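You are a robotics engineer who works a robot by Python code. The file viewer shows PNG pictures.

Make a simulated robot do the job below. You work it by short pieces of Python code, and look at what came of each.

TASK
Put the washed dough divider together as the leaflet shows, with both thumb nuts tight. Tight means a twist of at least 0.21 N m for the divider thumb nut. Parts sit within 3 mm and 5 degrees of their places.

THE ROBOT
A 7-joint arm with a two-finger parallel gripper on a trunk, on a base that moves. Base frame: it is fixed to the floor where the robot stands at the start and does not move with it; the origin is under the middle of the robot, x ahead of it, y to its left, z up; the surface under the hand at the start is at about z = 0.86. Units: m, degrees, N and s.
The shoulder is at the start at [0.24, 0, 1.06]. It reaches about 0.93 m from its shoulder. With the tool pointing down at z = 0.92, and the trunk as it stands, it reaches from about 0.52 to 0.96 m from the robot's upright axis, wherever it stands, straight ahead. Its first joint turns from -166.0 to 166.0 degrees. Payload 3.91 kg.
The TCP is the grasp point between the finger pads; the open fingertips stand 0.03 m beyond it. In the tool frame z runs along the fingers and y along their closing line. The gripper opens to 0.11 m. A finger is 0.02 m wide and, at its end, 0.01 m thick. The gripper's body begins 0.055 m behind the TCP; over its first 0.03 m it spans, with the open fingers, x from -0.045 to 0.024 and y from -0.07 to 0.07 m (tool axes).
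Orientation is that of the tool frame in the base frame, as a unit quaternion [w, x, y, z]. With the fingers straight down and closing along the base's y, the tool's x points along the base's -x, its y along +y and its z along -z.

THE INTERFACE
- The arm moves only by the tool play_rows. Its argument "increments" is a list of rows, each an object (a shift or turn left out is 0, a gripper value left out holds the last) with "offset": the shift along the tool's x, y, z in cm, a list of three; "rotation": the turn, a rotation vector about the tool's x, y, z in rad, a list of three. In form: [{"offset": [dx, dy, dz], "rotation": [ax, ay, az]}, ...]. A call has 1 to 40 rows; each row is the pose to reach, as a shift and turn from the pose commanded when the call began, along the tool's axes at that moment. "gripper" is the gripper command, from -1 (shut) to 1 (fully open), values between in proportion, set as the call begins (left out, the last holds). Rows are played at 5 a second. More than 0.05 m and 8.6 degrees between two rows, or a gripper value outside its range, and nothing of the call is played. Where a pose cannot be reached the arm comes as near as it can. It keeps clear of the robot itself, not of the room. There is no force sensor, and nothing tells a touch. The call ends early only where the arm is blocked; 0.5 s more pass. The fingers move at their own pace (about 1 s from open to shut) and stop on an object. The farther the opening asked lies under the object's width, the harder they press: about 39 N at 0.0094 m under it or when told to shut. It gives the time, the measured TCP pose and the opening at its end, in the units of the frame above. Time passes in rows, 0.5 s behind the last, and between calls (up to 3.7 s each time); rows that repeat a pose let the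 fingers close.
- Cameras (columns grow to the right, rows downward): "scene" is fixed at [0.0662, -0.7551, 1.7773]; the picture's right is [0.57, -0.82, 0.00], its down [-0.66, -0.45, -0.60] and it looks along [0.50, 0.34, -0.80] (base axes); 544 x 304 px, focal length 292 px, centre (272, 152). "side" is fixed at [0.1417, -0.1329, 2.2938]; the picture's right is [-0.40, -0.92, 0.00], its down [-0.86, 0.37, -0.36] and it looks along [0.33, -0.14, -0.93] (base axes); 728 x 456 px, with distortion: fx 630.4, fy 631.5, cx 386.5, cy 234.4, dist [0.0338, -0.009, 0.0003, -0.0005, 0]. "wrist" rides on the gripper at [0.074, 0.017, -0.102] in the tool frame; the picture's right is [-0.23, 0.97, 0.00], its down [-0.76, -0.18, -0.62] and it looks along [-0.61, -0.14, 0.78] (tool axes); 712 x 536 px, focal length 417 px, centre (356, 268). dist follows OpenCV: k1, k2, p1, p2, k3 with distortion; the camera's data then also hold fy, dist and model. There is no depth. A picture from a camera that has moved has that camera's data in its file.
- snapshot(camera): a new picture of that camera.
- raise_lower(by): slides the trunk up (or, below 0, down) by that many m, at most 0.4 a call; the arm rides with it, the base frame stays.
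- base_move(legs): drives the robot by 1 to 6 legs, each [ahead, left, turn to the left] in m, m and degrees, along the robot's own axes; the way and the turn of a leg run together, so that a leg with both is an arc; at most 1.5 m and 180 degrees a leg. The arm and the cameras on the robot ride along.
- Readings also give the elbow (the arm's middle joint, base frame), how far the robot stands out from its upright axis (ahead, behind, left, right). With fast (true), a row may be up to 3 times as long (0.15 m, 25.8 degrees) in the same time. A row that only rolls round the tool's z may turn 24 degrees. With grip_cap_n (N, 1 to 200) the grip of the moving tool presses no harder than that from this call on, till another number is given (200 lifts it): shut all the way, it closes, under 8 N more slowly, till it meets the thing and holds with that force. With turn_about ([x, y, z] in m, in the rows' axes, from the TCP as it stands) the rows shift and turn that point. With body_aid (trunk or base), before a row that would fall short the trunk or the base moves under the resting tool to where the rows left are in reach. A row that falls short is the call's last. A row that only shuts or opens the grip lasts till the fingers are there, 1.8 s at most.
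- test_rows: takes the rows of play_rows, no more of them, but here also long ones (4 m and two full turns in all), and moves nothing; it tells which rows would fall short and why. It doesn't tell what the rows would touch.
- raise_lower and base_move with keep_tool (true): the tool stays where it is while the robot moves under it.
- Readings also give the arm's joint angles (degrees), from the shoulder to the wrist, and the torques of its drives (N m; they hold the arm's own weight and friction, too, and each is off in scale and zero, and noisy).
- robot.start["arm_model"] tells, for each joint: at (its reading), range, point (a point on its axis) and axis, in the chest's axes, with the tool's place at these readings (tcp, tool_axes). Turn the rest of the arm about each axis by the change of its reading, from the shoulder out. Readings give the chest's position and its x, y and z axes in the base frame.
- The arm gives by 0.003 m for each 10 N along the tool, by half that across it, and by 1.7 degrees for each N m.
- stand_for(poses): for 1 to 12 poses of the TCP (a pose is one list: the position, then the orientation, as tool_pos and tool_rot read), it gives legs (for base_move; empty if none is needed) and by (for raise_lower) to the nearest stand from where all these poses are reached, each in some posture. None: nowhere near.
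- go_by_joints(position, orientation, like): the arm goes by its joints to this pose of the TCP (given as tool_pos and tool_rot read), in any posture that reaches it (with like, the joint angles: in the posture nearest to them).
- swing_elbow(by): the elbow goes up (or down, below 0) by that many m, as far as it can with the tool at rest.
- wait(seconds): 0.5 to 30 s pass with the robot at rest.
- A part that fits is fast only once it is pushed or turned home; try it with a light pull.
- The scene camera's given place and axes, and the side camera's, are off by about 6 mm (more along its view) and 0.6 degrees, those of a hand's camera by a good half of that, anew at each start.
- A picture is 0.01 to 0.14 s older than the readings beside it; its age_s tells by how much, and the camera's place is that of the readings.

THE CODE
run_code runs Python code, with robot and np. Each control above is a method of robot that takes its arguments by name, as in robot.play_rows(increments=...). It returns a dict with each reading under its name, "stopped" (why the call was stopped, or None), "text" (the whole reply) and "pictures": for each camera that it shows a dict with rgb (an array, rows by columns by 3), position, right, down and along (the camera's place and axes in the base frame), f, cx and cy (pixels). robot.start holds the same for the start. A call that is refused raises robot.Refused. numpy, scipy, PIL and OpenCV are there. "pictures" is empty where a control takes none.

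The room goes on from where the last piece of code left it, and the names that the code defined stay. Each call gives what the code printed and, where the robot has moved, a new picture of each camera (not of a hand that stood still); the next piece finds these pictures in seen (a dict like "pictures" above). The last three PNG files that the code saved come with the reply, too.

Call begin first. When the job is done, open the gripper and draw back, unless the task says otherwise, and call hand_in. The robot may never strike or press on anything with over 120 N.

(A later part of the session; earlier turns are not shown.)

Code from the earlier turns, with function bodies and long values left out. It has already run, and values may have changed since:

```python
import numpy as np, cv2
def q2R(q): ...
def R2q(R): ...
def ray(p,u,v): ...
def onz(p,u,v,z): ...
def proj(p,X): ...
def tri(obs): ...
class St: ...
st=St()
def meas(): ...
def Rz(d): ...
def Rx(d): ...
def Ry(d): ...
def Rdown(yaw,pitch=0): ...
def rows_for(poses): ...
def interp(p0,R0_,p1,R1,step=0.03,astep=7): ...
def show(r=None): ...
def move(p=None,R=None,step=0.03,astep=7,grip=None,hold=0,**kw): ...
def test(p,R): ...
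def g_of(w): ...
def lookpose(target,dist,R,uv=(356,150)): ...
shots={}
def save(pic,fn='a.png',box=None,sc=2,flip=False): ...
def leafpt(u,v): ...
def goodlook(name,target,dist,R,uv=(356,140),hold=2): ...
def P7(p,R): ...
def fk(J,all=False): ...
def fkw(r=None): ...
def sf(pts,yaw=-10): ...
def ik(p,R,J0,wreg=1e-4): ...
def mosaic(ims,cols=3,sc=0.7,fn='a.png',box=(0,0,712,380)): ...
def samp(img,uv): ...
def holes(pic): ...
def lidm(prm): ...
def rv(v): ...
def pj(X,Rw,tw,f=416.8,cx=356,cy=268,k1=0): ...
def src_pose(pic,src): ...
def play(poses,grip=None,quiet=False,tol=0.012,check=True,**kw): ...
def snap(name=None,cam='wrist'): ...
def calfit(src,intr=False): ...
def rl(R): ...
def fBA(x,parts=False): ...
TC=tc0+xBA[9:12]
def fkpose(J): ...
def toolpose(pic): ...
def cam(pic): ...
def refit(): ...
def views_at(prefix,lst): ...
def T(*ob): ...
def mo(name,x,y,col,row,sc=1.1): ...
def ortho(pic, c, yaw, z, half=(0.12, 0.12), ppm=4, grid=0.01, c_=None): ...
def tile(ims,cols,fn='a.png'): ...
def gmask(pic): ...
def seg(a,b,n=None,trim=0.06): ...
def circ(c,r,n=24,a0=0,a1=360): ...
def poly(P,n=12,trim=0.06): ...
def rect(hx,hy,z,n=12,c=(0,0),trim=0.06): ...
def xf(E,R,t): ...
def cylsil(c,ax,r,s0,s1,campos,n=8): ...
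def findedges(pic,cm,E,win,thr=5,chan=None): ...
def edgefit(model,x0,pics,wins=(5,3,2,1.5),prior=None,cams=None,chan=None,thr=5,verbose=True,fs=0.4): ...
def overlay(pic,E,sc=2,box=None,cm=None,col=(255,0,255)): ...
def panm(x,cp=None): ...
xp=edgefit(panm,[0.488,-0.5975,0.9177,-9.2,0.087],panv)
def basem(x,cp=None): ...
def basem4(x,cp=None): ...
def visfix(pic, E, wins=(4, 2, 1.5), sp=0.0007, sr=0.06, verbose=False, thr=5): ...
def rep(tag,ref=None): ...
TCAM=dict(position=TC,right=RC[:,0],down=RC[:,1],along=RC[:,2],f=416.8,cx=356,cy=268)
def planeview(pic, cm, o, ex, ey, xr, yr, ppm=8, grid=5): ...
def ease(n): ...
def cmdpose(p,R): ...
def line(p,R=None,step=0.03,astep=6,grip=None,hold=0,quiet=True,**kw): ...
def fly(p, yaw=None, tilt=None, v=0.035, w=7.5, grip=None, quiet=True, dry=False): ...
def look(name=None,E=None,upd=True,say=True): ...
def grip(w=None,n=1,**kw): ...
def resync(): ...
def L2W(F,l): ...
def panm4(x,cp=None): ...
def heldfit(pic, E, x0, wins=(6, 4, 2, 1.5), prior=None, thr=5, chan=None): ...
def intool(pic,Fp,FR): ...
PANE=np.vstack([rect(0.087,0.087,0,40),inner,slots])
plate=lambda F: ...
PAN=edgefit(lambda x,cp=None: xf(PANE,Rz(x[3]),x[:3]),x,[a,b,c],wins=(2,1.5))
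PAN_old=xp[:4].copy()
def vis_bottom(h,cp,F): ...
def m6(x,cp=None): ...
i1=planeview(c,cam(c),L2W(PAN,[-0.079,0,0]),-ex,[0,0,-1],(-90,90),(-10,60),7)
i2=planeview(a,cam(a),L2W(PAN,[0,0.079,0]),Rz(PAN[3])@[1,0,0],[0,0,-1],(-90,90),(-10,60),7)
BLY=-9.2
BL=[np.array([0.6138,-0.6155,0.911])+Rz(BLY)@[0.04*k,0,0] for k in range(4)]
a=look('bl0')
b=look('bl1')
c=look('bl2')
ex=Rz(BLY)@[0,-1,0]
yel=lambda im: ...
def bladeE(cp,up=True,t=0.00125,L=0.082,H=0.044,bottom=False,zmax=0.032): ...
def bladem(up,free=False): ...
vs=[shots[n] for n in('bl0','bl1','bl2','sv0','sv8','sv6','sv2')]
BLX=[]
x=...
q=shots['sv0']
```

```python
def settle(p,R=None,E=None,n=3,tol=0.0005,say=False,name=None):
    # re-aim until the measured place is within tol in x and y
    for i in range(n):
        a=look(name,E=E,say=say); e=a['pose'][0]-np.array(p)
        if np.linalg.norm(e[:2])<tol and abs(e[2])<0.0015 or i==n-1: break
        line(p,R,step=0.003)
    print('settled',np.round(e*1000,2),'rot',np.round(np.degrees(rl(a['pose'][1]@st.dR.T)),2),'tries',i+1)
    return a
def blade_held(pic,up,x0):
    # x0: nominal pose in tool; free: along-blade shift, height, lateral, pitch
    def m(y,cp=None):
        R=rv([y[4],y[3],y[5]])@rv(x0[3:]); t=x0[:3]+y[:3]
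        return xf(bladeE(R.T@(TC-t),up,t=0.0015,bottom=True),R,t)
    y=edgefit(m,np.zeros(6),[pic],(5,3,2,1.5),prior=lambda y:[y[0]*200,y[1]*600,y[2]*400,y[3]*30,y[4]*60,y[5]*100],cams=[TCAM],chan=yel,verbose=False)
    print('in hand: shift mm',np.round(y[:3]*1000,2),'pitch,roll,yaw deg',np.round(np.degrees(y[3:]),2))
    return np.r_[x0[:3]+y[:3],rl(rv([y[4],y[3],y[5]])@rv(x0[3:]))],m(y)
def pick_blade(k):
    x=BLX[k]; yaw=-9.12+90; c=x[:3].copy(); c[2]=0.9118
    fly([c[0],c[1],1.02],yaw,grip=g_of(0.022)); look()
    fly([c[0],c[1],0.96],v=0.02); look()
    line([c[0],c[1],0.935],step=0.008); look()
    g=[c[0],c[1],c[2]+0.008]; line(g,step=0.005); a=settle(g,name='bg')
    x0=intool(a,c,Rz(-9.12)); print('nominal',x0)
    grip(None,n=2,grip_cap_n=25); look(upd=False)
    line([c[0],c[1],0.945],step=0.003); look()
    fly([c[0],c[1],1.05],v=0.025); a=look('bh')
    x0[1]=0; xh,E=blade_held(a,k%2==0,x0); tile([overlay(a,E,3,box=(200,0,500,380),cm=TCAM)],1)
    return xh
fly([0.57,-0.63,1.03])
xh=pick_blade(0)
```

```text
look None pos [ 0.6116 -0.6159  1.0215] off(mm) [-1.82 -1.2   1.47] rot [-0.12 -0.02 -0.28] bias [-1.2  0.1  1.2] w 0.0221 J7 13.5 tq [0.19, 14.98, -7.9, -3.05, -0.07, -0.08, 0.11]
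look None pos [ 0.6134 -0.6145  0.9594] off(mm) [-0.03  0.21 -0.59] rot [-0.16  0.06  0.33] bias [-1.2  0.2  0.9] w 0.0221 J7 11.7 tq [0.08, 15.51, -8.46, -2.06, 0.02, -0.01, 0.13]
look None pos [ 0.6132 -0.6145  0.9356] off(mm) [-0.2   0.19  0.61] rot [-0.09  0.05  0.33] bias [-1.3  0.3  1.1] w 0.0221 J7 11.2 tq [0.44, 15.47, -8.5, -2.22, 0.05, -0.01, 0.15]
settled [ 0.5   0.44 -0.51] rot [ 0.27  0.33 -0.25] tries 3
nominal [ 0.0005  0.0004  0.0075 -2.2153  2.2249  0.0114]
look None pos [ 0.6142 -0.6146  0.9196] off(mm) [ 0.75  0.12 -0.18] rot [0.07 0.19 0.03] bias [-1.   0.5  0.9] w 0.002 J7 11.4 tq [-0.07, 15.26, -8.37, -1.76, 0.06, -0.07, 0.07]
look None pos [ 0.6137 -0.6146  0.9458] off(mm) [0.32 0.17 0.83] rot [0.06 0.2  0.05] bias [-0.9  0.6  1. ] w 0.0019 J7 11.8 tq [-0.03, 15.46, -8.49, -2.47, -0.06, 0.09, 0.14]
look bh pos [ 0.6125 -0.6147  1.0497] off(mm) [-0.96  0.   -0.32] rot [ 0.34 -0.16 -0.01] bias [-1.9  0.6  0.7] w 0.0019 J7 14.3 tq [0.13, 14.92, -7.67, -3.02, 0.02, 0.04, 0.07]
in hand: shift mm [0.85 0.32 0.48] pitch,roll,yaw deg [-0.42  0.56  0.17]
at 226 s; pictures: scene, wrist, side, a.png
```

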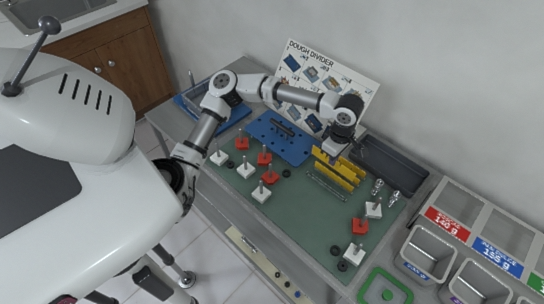

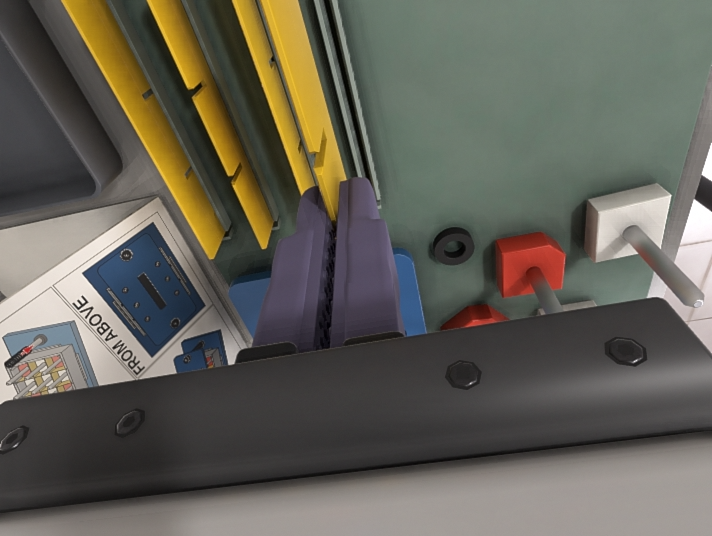

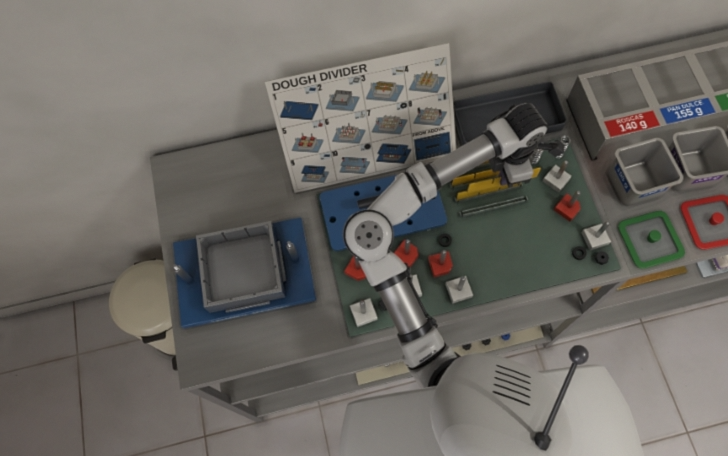

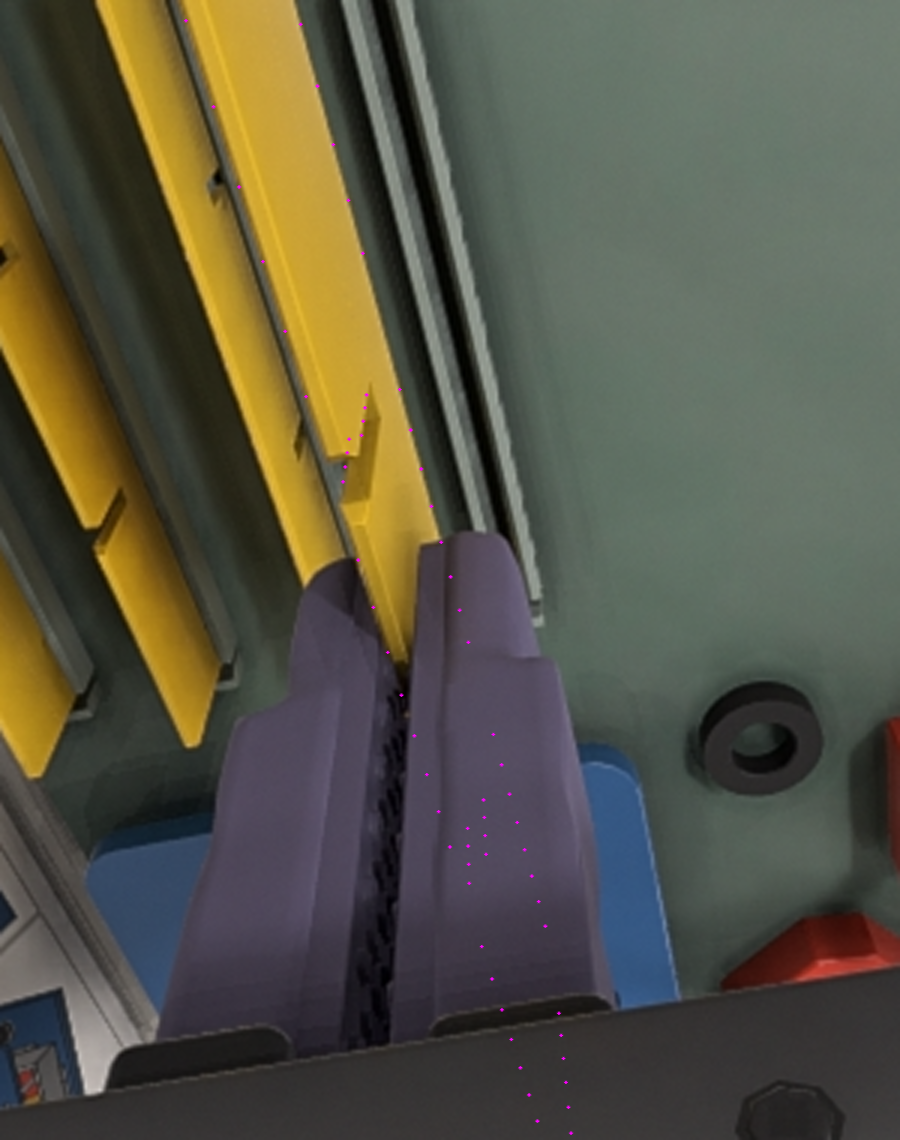

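```python
a=shots['bh']
tile([planeview(a,TCAM,[0,0.001,0],[1,0,0],[0,0,1],(0,60),(0,60),12,2),planeview(a,TCAM,[0,0,0.008],[1,0,0],[0,1,0],(10,50),(-15,15),18,1)],2,'a.png')
T1=L2W(PAN,[0.0265,0,0]); YB=PAN[3]+90
fly([0.60,-0.35,1.07],YB); fly([T1[0],T1[1],1.06]); 
PANW=lambda: xf(PANE,Rz(PAN[3]),PAN[:3])
a=look('bi0',E=PANW()); print(toolpose(dict(a,fix=None))[0])
tile([overlay(a,PANW(),2)],1,'b.png')
```

```text
look bi0 pos [ 0.728  -0.0038  1.0575] off(mm) [ 1.59  0.98 -2.52] rot [-0.28  0.04 -0.03] bias [-0.3  1.6 -1.8] w 0.0019 J7 95.3 tq [-0.03, 18.97, -7.14, -1.69, 0.06, 0.05, 0.1]
[ 0.7279 -0.0038  1.0576]
at 233 s; pictures: scene, wrist, side, a.png, b.png
```

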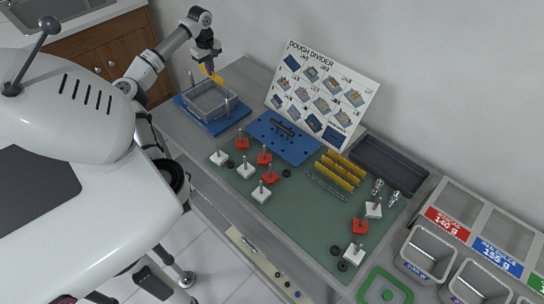

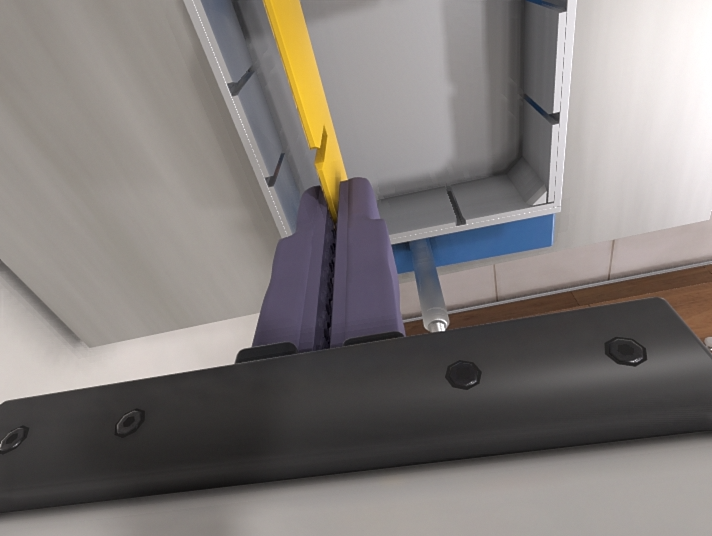

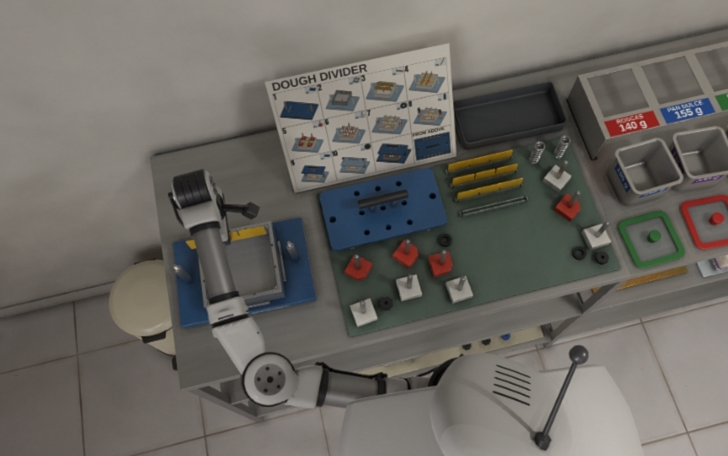

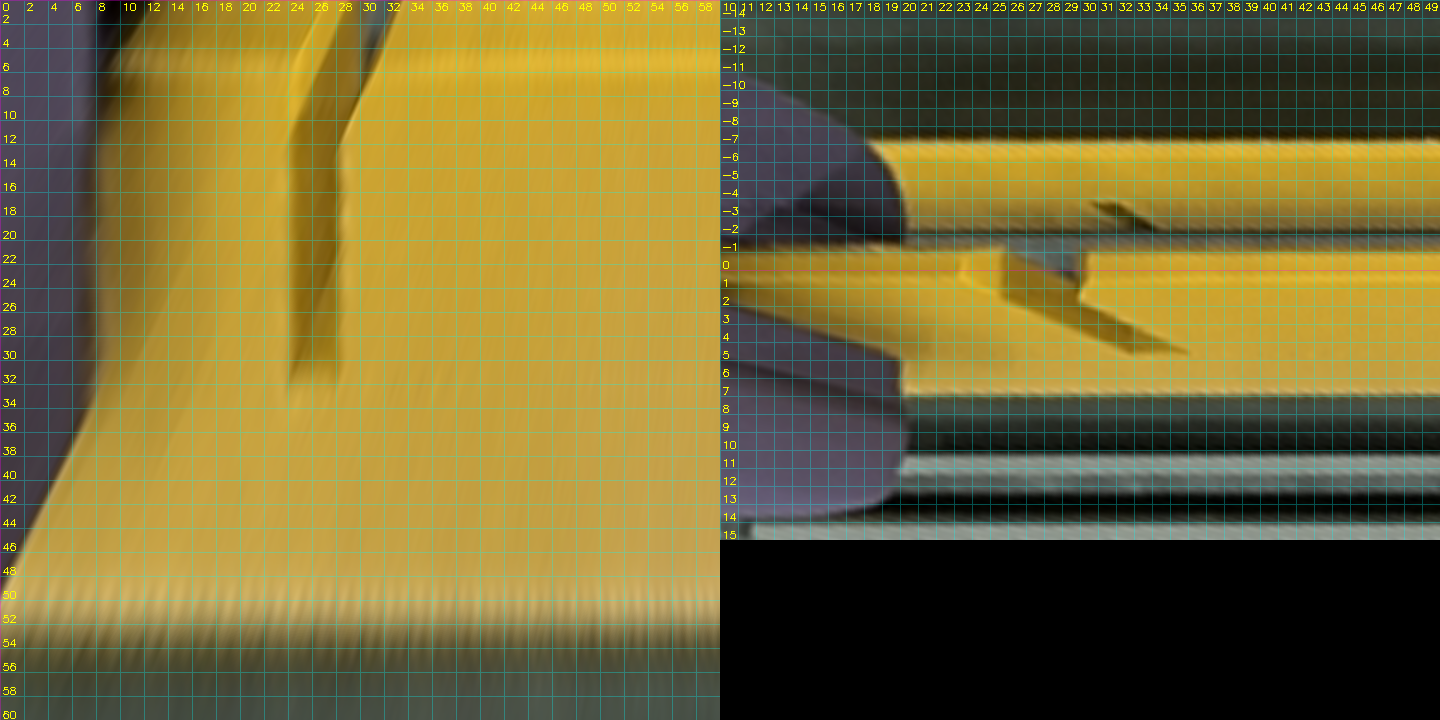

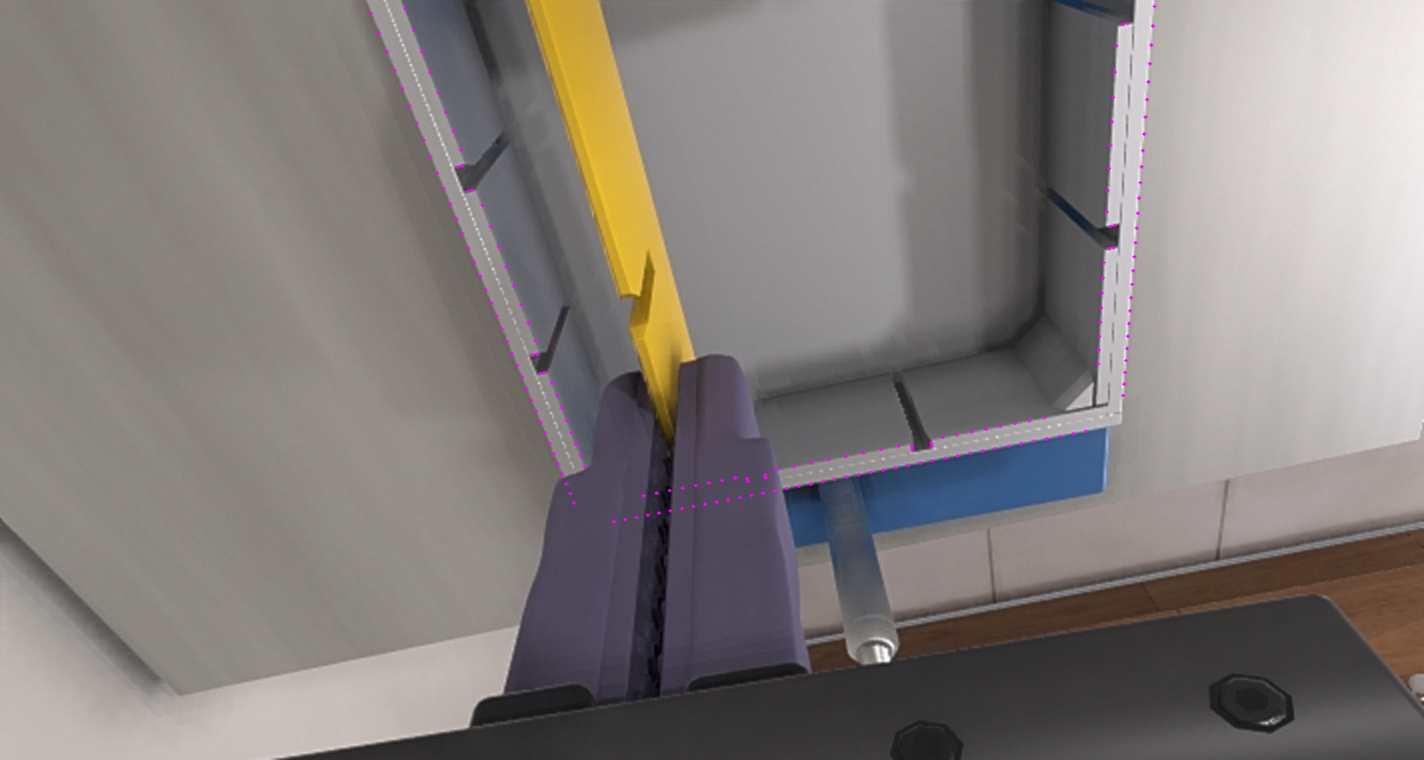

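```python
def descend(xy,zs,E=None,lim=0.0028,step=0.002,R=None,say=True):
    for z in zs:
        line([xy[0],xy[1],z],R,step=step); a=look(E=E,upd=False,say=False); e=a['pose'][0]-st.dp
        if say: print(' z %.4f'%z,'off',np.round(e*1000,1),'rot',np.round(np.degrees(rl(a['pose'][1]@st.dR.T)),2),'w',st.r['width'],'tq',st.r['joint torques'])
        if e[2]>lim: print('CONTACT at',a['pose'][0]); return False,a
    return True,a
def above(xy,ztop,E,tol=0.0005):
    line([xy[0],xy[1],ztop+0.022],step=0.015); look(E=E,say=False)
    for dz in(0.014,0.007): line([xy[0],xy[1],ztop+dz],step=0.004); look(E=E,say=False)
    line([xy[0],xy[1],ztop],step=0.004); a=settle([xy[0],xy[1],ztop],E=E,tol=tol); print('bias',st.b*1000,np.std(st.samples[-5:],0)[:3]*1000); return a
fly([T1[0],T1[1],1.025],v=0.02); st.samples=[]
a=above(T1,0.991,PANW())
ok,a=descend(T1,[0.985,0.981,0.976,0.965],PANW())
```

```text
settled [0.16 0.01 0.74] rot [ 0.36 -0.05 -0.02] tries 1
bias [-1.4422  1.1102 -0.2262] [0.3684 0.3668 0.3971]
 z 0.9850 off [0.  0.7 0.2] rot [-0.46  0.03 -0.02] w 0.0019 tq [0.82, 19.17, -7.92, -0.58, 0.09, -0.07, 0.0]
 z 0.9810 off [-0.5  0.5  0.4] rot [-0.12 -0.09 -0.02] w 0.0019 tq [0.56, 18.43, -8.03, -1.45, 0.07, 0.04, 0.12]
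 z 0.9760 off [-0.6  0.7 -0.5] rot [-0.12 -0.09 -0.03] w 0.0019 tq [0.33, 18.1, -8.02, -1.11, 0.05, 0.13, 0.15]
 z 0.9650 off [ 0.2 -0.1 -0. ] rot [ 0.02 -0.03  0.04] w 0.0019 tq [0.43, 18.0, -8.15, -0.65, -0.1, -0.05, 0.09]
at 241 s; pictures: scene, wrist, side
```

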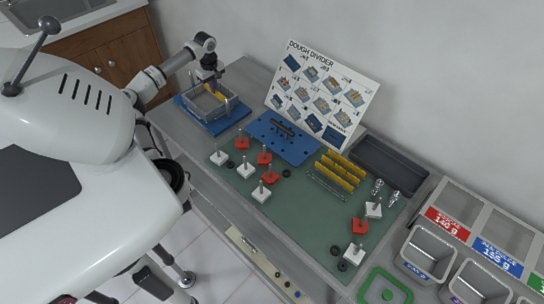

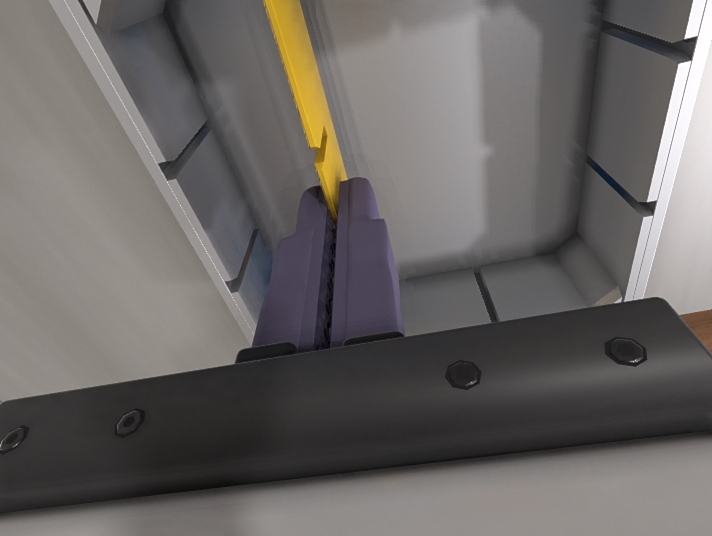

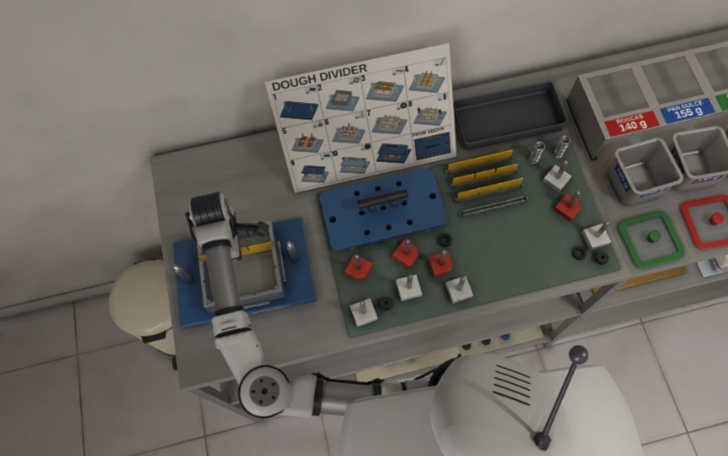

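```python
ok,a=descend(T1,[0.953,0.945,0.942,0.940,0.938,0.936],PANW(),step=0.003)
grip(0.018,n=2); fly([T1[0],T1[1],1.03],v=0.02); a=look('b1in',E=PANW())
```

```text
z 0.9530 off [ 0.6 -0.2 -0.2] rot [ 0.12 -0.02 -0.  ] w 0.0019 tq [0.25, 18.67, -8.3, -0.54, 0.0, -0.11, 0.05]
 z 0.9450 off [-0.2  0.1  1.8] rot [ 0.01 -0.03  0.03] w 0.0019 tq [0.44, 18.24, -8.1, -0.58, -0.03, -0.05, 0.14]
 z 0.9420 off [-0.2  0.1  1.5] rot [-0.09 -0.08 -0.01] w 0.0019 tq [0.27, 17.46, -7.95, -0.63, -0.1, 0.02, 0.15]
 z 0.9400 off [-0.2  0.1  3.4] rot [-0.1  -0.09  0.01] w 0.0019 tq [0.04, 16.17, -6.57, -0.37, 0.06, -0.15, 0.15]
CONTACT at [ 0.7262 -0.0047  0.9434]
look b1in pos [ 0.7264 -0.0044  1.0307] off(mm) [-0.01  0.33  0.69] rot [-0.12 -0.1  -0.03] bias [-1.4  1.2 -0.1] w 0.018 J7 94.0 tq [0.26, 18.58, -7.71, -1.53, 0.0, 0.09, 0.1]
at 247 s; pictures: scene, wrist, side
```

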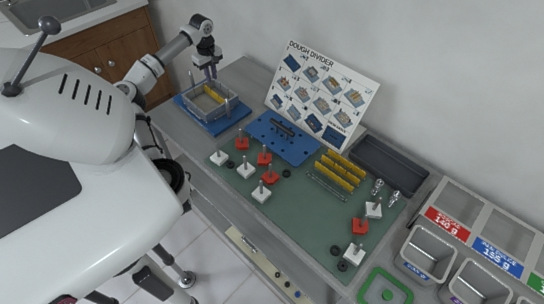

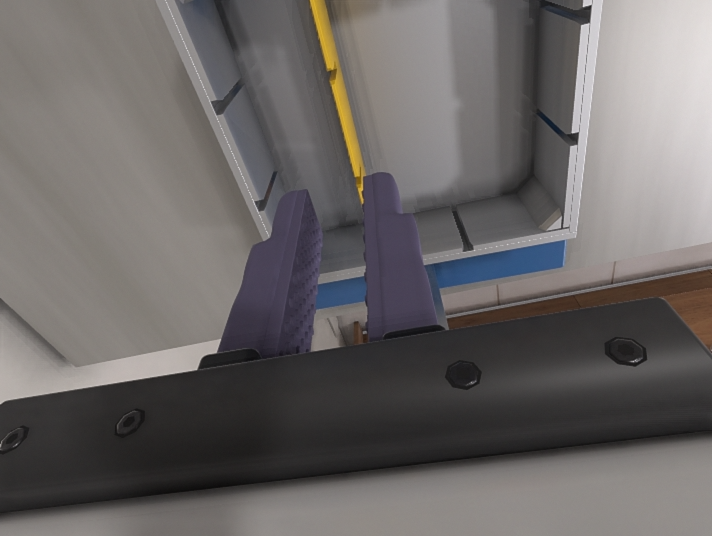

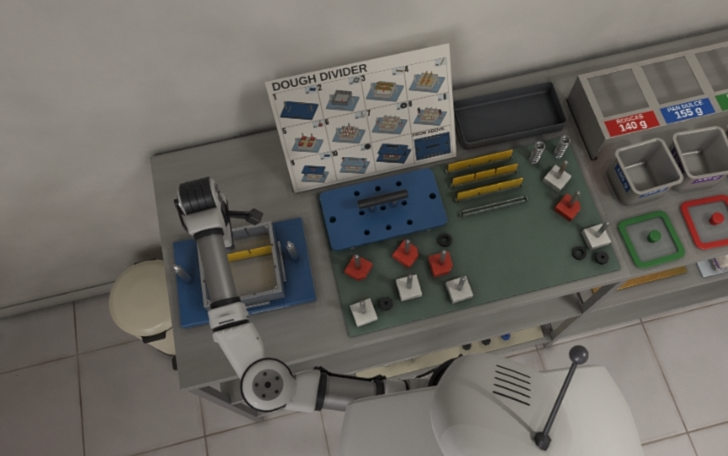

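```python
def pick_blade(k):
    x=BLX[k]; yaw=-9.12+90; c=x[:3].copy(); c[2]=0.9118
    fly([c[0],c[1],1.02],yaw,grip=g_of(0.02)); look(say=False)
    fly([c[0],c[1],0.96],v=0.02); look(say=False)
    line([c[0],c[1],0.935],step=0.008); look(say=False)
    g=[c[0],c[1],c[2]+0.008]; line(g,step=0.005); a=settle(g,name='bg')
    x0=intool(a,c,Rz(-9.12)); print('nominal',x0)
    grip(None,n=2,grip_cap_n=25); look(upd=False)
    line([c[0],c[1],0.945],step=0.003); look(say=False)
    fly([c[0],c[1],1.06],v=0.025); a=look('bh')
    tile([planeview(a,TCAM,[0,0.001,0],[1,0,0],[0,0,1],(0,60),(0,60),12,2),planeview(a,TCAM,[0,0,0.008],[1,0,0],[0,1,0],(10,50),(-15,15),18,1)],2,'a.png')
fly([0.70,-0.05,1.08]); fly([0.62,-0.4,1.07])
pick_blade(2)
T2=L2W(PAN,[-0.0265,0,0])
fly([0.60,-0.35,1.07],YB); fly([T2[0],T2[1],1.06]); a=look('bi0',E=PANW())
```

```text
settled [ 0.04 -0.53  0.15] rot [ 0.04  0.2  -0.05] tries 3
nominal [-0.0005  0.0001  0.0081 -2.2187  2.2207  0.004 ]
look None pos [ 0.6928 -0.6268  0.9196] off(mm) [ 0.13  0.44 -0.19] rot [-0.34 -0.05 -0.05] bias [-1.2  0.2  0.1] w 0.0022 J7 23.5 tq [-0.06, 17.71, -8.35, -1.78, 0.01, -0.01, 0.12]
look bh pos [ 0.692  -0.6268  1.0601] off(mm) [-0.58  0.42  0.12] rot [-0.42 -0.   -0.12] bias [-1.5  0.6  0.3] w 0.0022 J7 27.2 tq [0.36, 17.71, -7.82, -2.9, 0.04, 0.06, 0.06]
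look bi0 pos [0.675  0.0046 1.0584] off(mm) [ 0.59 -0.99 -1.62] rot [ 0.36 -0.06  0.5 ] bias [-0.9 -0.4 -1.3] w 0.0022 J7 92.7 tq [0.22, 16.74, -7.89, -2.31, 0.05, -0.03, 0.13]
at 271 s; pictures: scene, wrist, side, a.png
```

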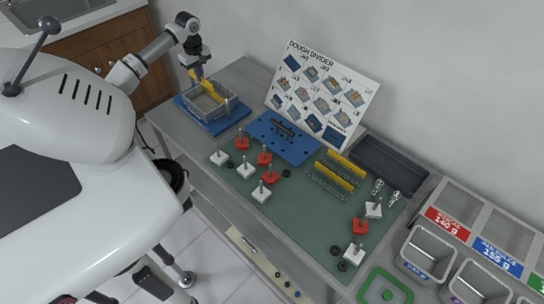

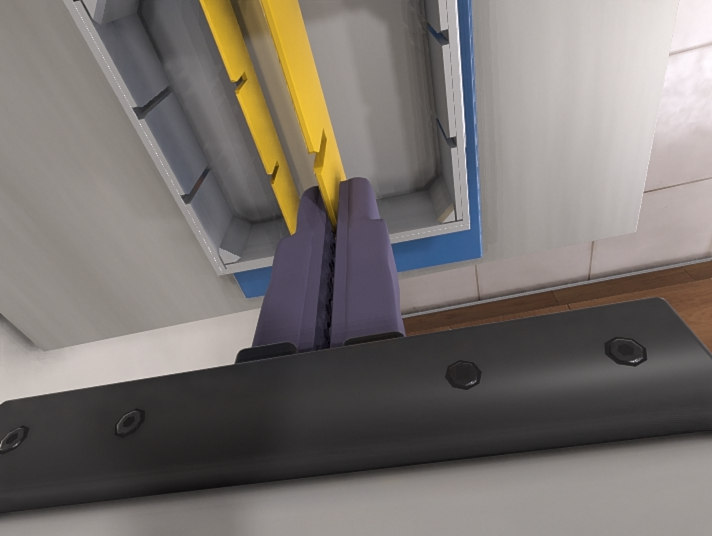

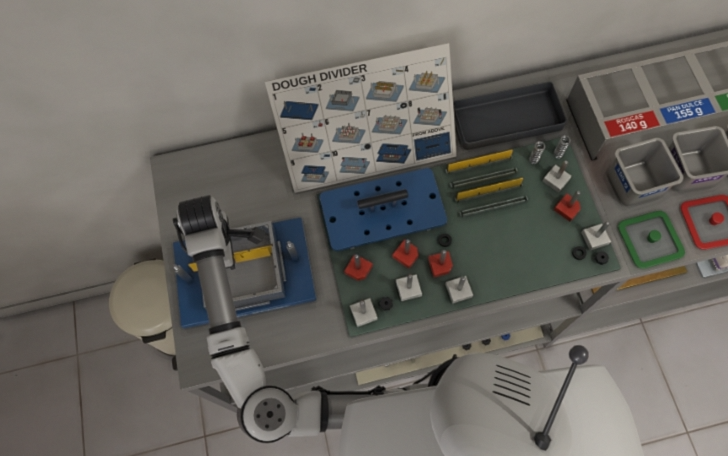

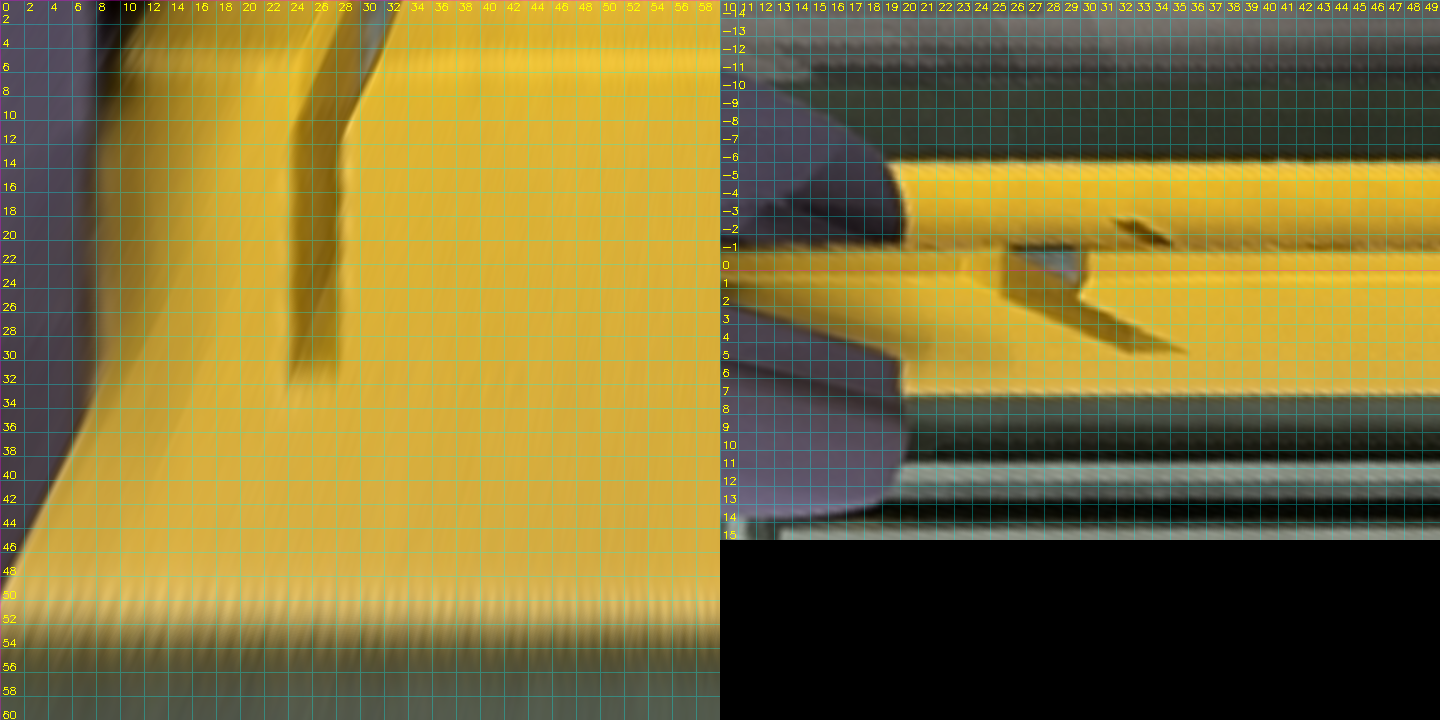

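```python
st.freeze=False
def look(name=None,E=None,upd=True,say=True):
    a=snap(name); p,R=visfix(a,E) if E is not None else toolpose(a)
    if upd:
        s=np.r_[p-st.p,rl(R@st.R.T)]
        if st.samples and np.linalg.norm(st.lastcp-st.p)<2e-4: st.samples[-1]=s
        else: st.samples.append(s)
        st.lastcp=st.p.copy(); m=np.mean(st.samples[-5:],0); st.b=m[:3]
        if not st.freeze and np.degrees(np.abs(rl(R@st.dR.T))).max()>0.17: st.bw=0.5*m[3:]+0.5*s[3:]
    if say: print('look',name,'pos',p,'off(mm)',np.round((p-st.dp)*1000,2),'rot',np.round(np.degrees(rl(R@st.dR.T)),2),'bias',np.round(st.b*1000,1),'w',st.r['width'],'J7',st.r['joint angles'][6],'tq',st.r['joint torques'])
    a['pose']=(p,R); return a
def above(xy,ztop,E,tol=0.0005,rtol=0.22,h=0.022):
    st.freeze=False
    line([xy[0],xy[1],ztop+h],step=0.015); look(E=E,say=False)
    for i,dz in enumerate((0.65*h,0.3*h,0.5*h,0.25*h,0.45*h,0.2*h)):
        line([xy[0],xy[1],ztop+dz],step=0.004); bw=st.bw.copy(); a=look(E=E,say=False)
        if i>=1 and np.degrees(np.abs(rl(a['pose'][1]@st.dR.T))).max()<rtol: st.bw=bw; break
    st.freeze=True
    line([xy[0],xy[1],ztop],step=0.004); a=settle([xy[0],xy[1],ztop],E=E,tol=tol); st.freeze=False
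    print('bias',st.b*1000,np.std(st.samples[-5:],0)[:3]*1000); return a
fly([T2[0],T2[1],1.025],v=0.02); st.samples=[]
a=above(T2,0.993,PANW())
ok,a=descend(T2,[0.987,0.983,0.977,0.965,0.953,0.946],PANW())
if ok:
    ok,a=descend(T2,[0.942,0.940,0.938],PANW())
    if a['pose'][0][2]<0.945:
        grip(0.018,n=2); fly([T2[0],T2[1],1.03],v=0.02); a=look('b2in',E=PANW())
```

```text
settled [-0.28  0.4  -0.15] rot [ 0.26 -0.07 -0.16] tries 3
bias [-1.5793  0.4903  0.3063] [0.5543 0.4573 0.3443]
 z 0.9870 off [-0.3  0.1 -0.4] rot [ 0.2  -0.04 -0.16] w 0.0022 tq [-0.25, 16.94, -8.52, -1.26, 0.09, -0.06, 0.07]
 z 0.9830 off [-0.2  0.1  0. ] rot [ 0.24 -0.05 -0.15] w 0.0022 tq [0.33, 16.58, -8.2, -1.4, 0.09, -0.07, 0.04]
 z 0.9770 off [ 0.3  0.3 -1.4] rot [ 0.2  -0.07 -0.15] w 0.0022 tq [-0.03, 17.03, -8.52, -1.15, 0.07, -0.01, 0.11]
 z 0.9650 off [ 0.4 -0.1  0.1] rot [ 0.08  0.06 -0.11] w 0.0022 tq [0.3, 16.86, -8.48, -1.03, -0.03, -0.09, 0.1]
 z 0.9530 off [-0.3  0.6 -0.7] rot [ 0.22  0.   -0.19] w 0.0022 tq [-0.17, 16.83, -8.53, -0.99, 0.05, 0.02, 0.12]
 z 0.9460 off [ 0.3  0.9 -0.4] rot [ 0.16  0.01 -0.21] w 0.0022 tq [-0.31, 16.81, -8.41, -1.63, 0.12, -0.04, 0.14]
 z 0.9420 off [0.1 0.9 0. ] rot [ 0.26  0.02 -0.17] w 0.0022 tq [-0.16, 16.71, -8.33, -1.12, 0.16, -0.05, 0.06]
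 z 0.9400 off [0.1 0.9 0.8] rot [ 0.18  0.04 -0.15] w 0.0022 tq [0.19, 16.18, -7.83, -1.12, -0.02, 0.15, 0.16]
 z 0.9380 off [0.2 0.5 2.2] rot [-0.14  0.08 -0.16] w 0.0022 tq [0.84, 15.32, -7.22, -0.89, 0.0, -0.01, 0.09]
look b2in pos [0.6751 0.0043 1.0297] off(mm) [ 0.64 -1.29 -0.26] rot [-0.19  0.01 -0.22] bias [-1.5  0.1  0.1] w 0.018 J7 92.6 tq [0.66, 17.48, -7.63, -1.7, 0.05, 0.11, 0.14]
at 290 s; pictures: scene, wrist, side
```

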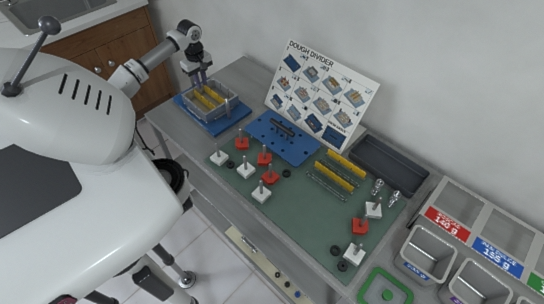

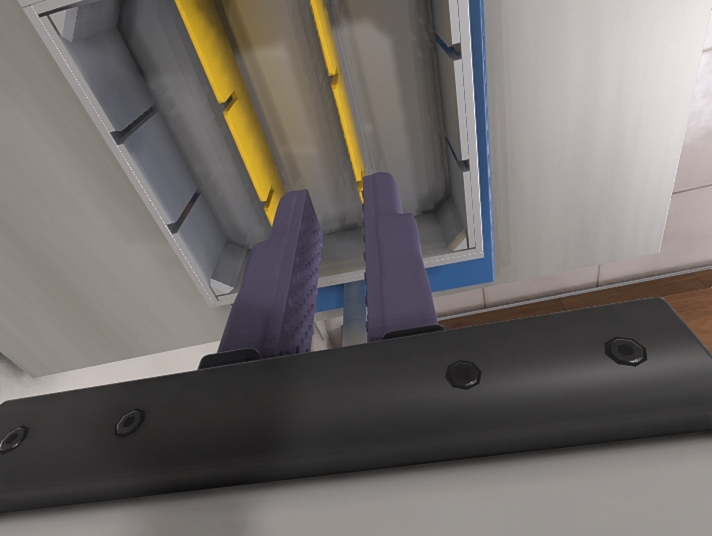

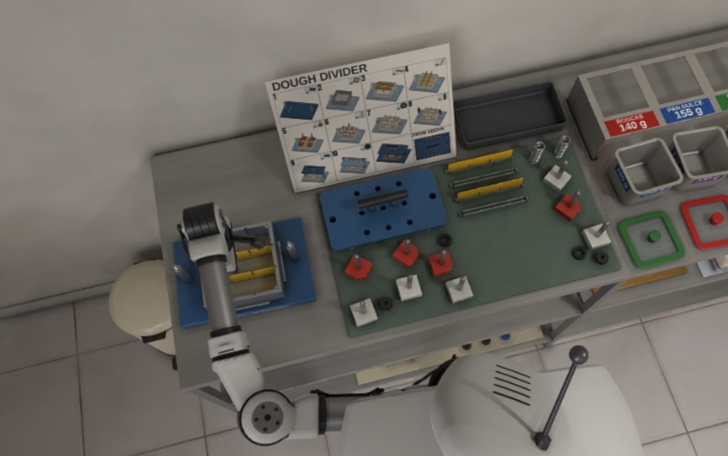

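```python
fly([0.72,0.0,1.07],120,grip=1); fly([0.745,-0.01,1.05],168.75); a=look('bv0',E=PANW()); fly([0.78,-0.02,1.03]); b=look('bv1',E=PANW())
ex=Rz(PAN[3])@[0,1,0]
tile([planeview(q,cam(q),L2W(PAN,[x+0.001,0,0]),-ex,[0,0,-1],(-95,95),(-10,52),6) for q in(a,b) for x in(0.0265,-0.0265)],1)
for x0 in(0.0265,-0.0265):
    def m(x,cp):
        R=Rz(PAN[3]+x[3])@Rx(x[4]); t=L2W(PAN,x[:3]); return xf(bladeE(R.T@(cp-t),True,t=0.001,zmax=0.02),R,t)
    edgefit(m,[x0,0,-0.002,0,0],[a,b,shots['b2in']],chan=yel,wins=(5,3,2,1.5))
```

```text
look bv0 pos [ 0.7455 -0.0092  1.049 ] off(mm) [ 0.5   0.77 -1.01] rot [0.22 0.26 0.14] bias [-1.   0.9 -0.9] w 0.1095 J7 6.8 tq [0.61, 19.02, -6.91, -2.7, -0.03, 0.09, 0.09]
look bv1 pos [ 0.7782 -0.0192  1.0302] off(mm) [-1.76  0.76  0.23] rot [-0.2   0.07  0.25] bias [-1.9  1.2 -0.8] w 0.1095 J7 7.8 tq [-0.68, 19.87, -7.06, -1.84, 0.09, -0.05, 0.09]
n 110 med 0.09 x [ 0.0263 -0.0007 -0.0019 -0.0125  0.1085]
n 110 med 0.08 x [-0.0263 -0.0002 -0.0016 -0.117   0.0602]
at 295 s; pictures: scene, wrist, side, a.png
```

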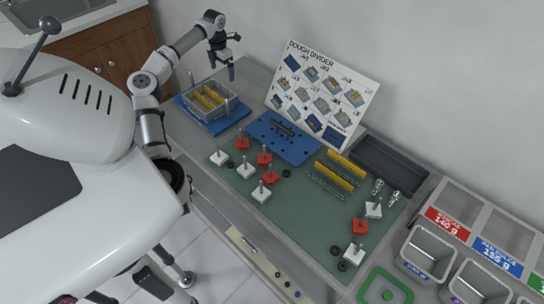

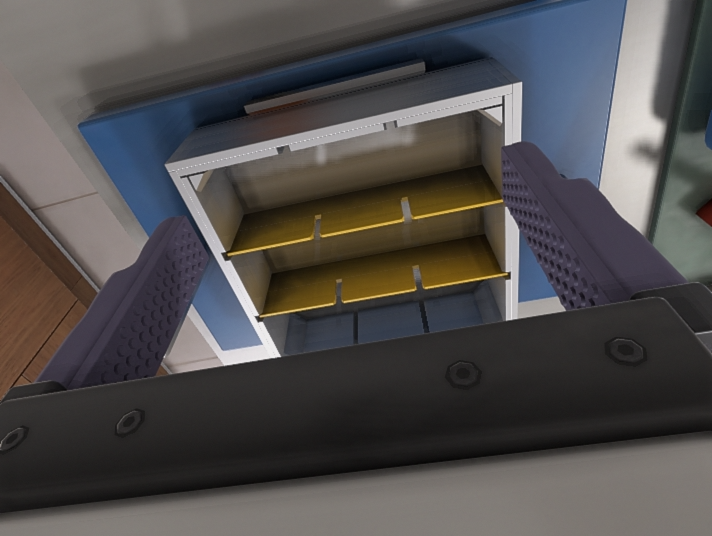

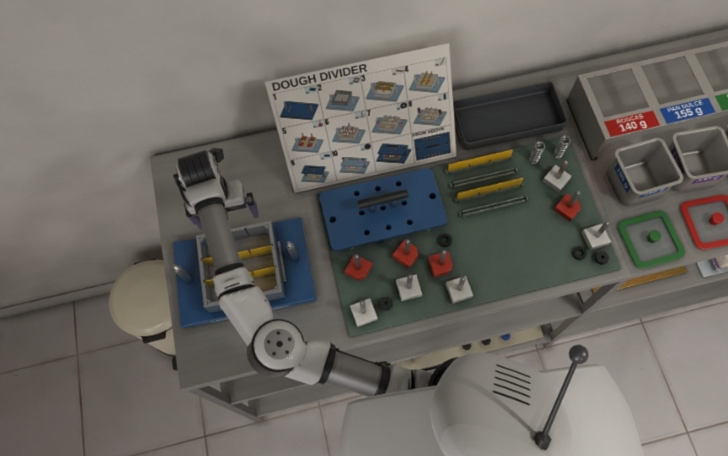

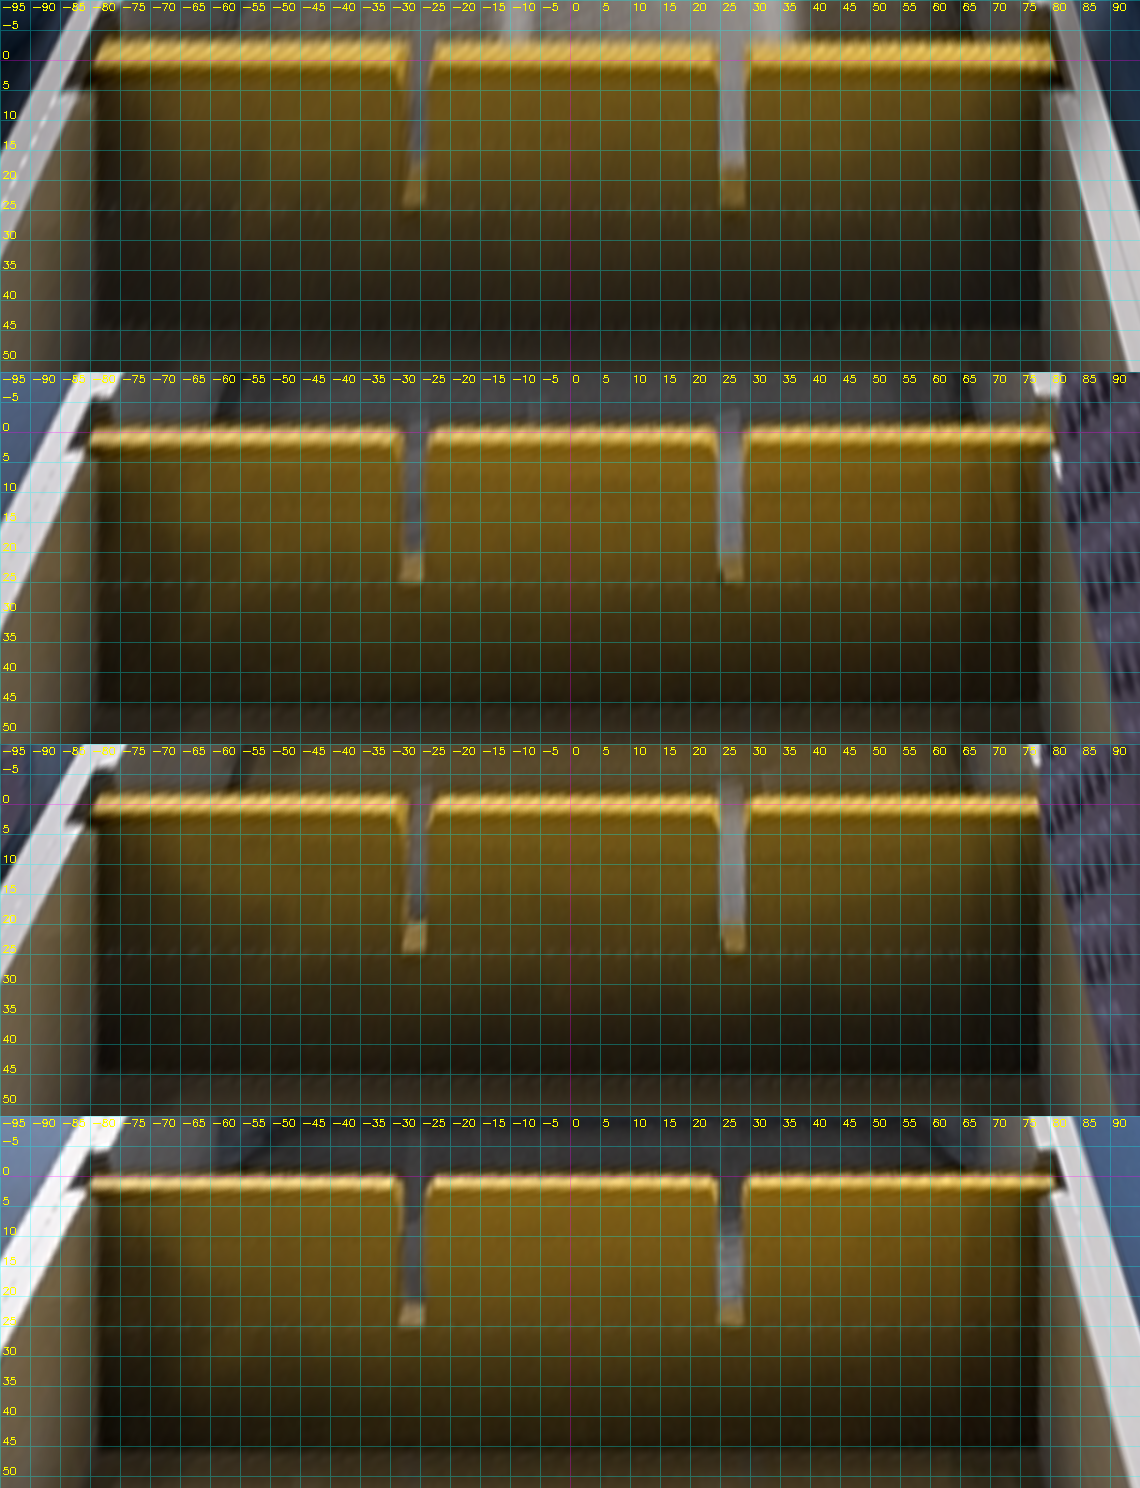

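```python
fly([0.70,-0.05,1.08],130); fly([0.62,-0.4,1.07],81)
pick_blade(1)
T3=L2W(PAN,[0,0.0263,0]); YC=PAN[3]+180
fly([0.60,-0.35,1.07],120); fly([T3[0],T3[1],1.06],YC); a=look('bi0',E=PANW())
```

```text
settled [ 0.42  0.03 -1.49] rot [-0.01 -0.15 -0.12] tries 2
nominal [ 0.0001  0.0004  0.0065  2.2178 -2.2223  0.0025]
look None pos [ 0.6532 -0.6207  0.9185] off(mm) [ 0.17  0.36 -1.32] rot [-0.06 -0.12 -0.09] bias [-0.4  0.8 -0.8] w 0.0021 J7 17.3 tq [0.06, 16.11, -8.44, -1.9, 0.02, 0.0, 0.09]
look bh pos [ 0.653  -0.6216  1.0593] off(mm) [-0.11 -0.54 -0.68] rot [-0.03 -0.08 -0.06] bias [-0.6  0.7 -1.3] w 0.0022 J7 20.9 tq [-0.17, 16.62, -7.98, -2.33, -0.05, 0.07, 0.09]
look bi0 pos [0.7039 0.0264 1.06  ] off(mm) [-1.71  0.25  0.01] rot [-0.19  0.06 -0.22] bias [-2.3  0.9 -1.3] w 0.0022 J7 9.1 tq [0.05, 18.43, -7.5, -1.44, 0.07, -0.07, 0.06]
at 320 s; pictures: scene, wrist, side, a.png
```

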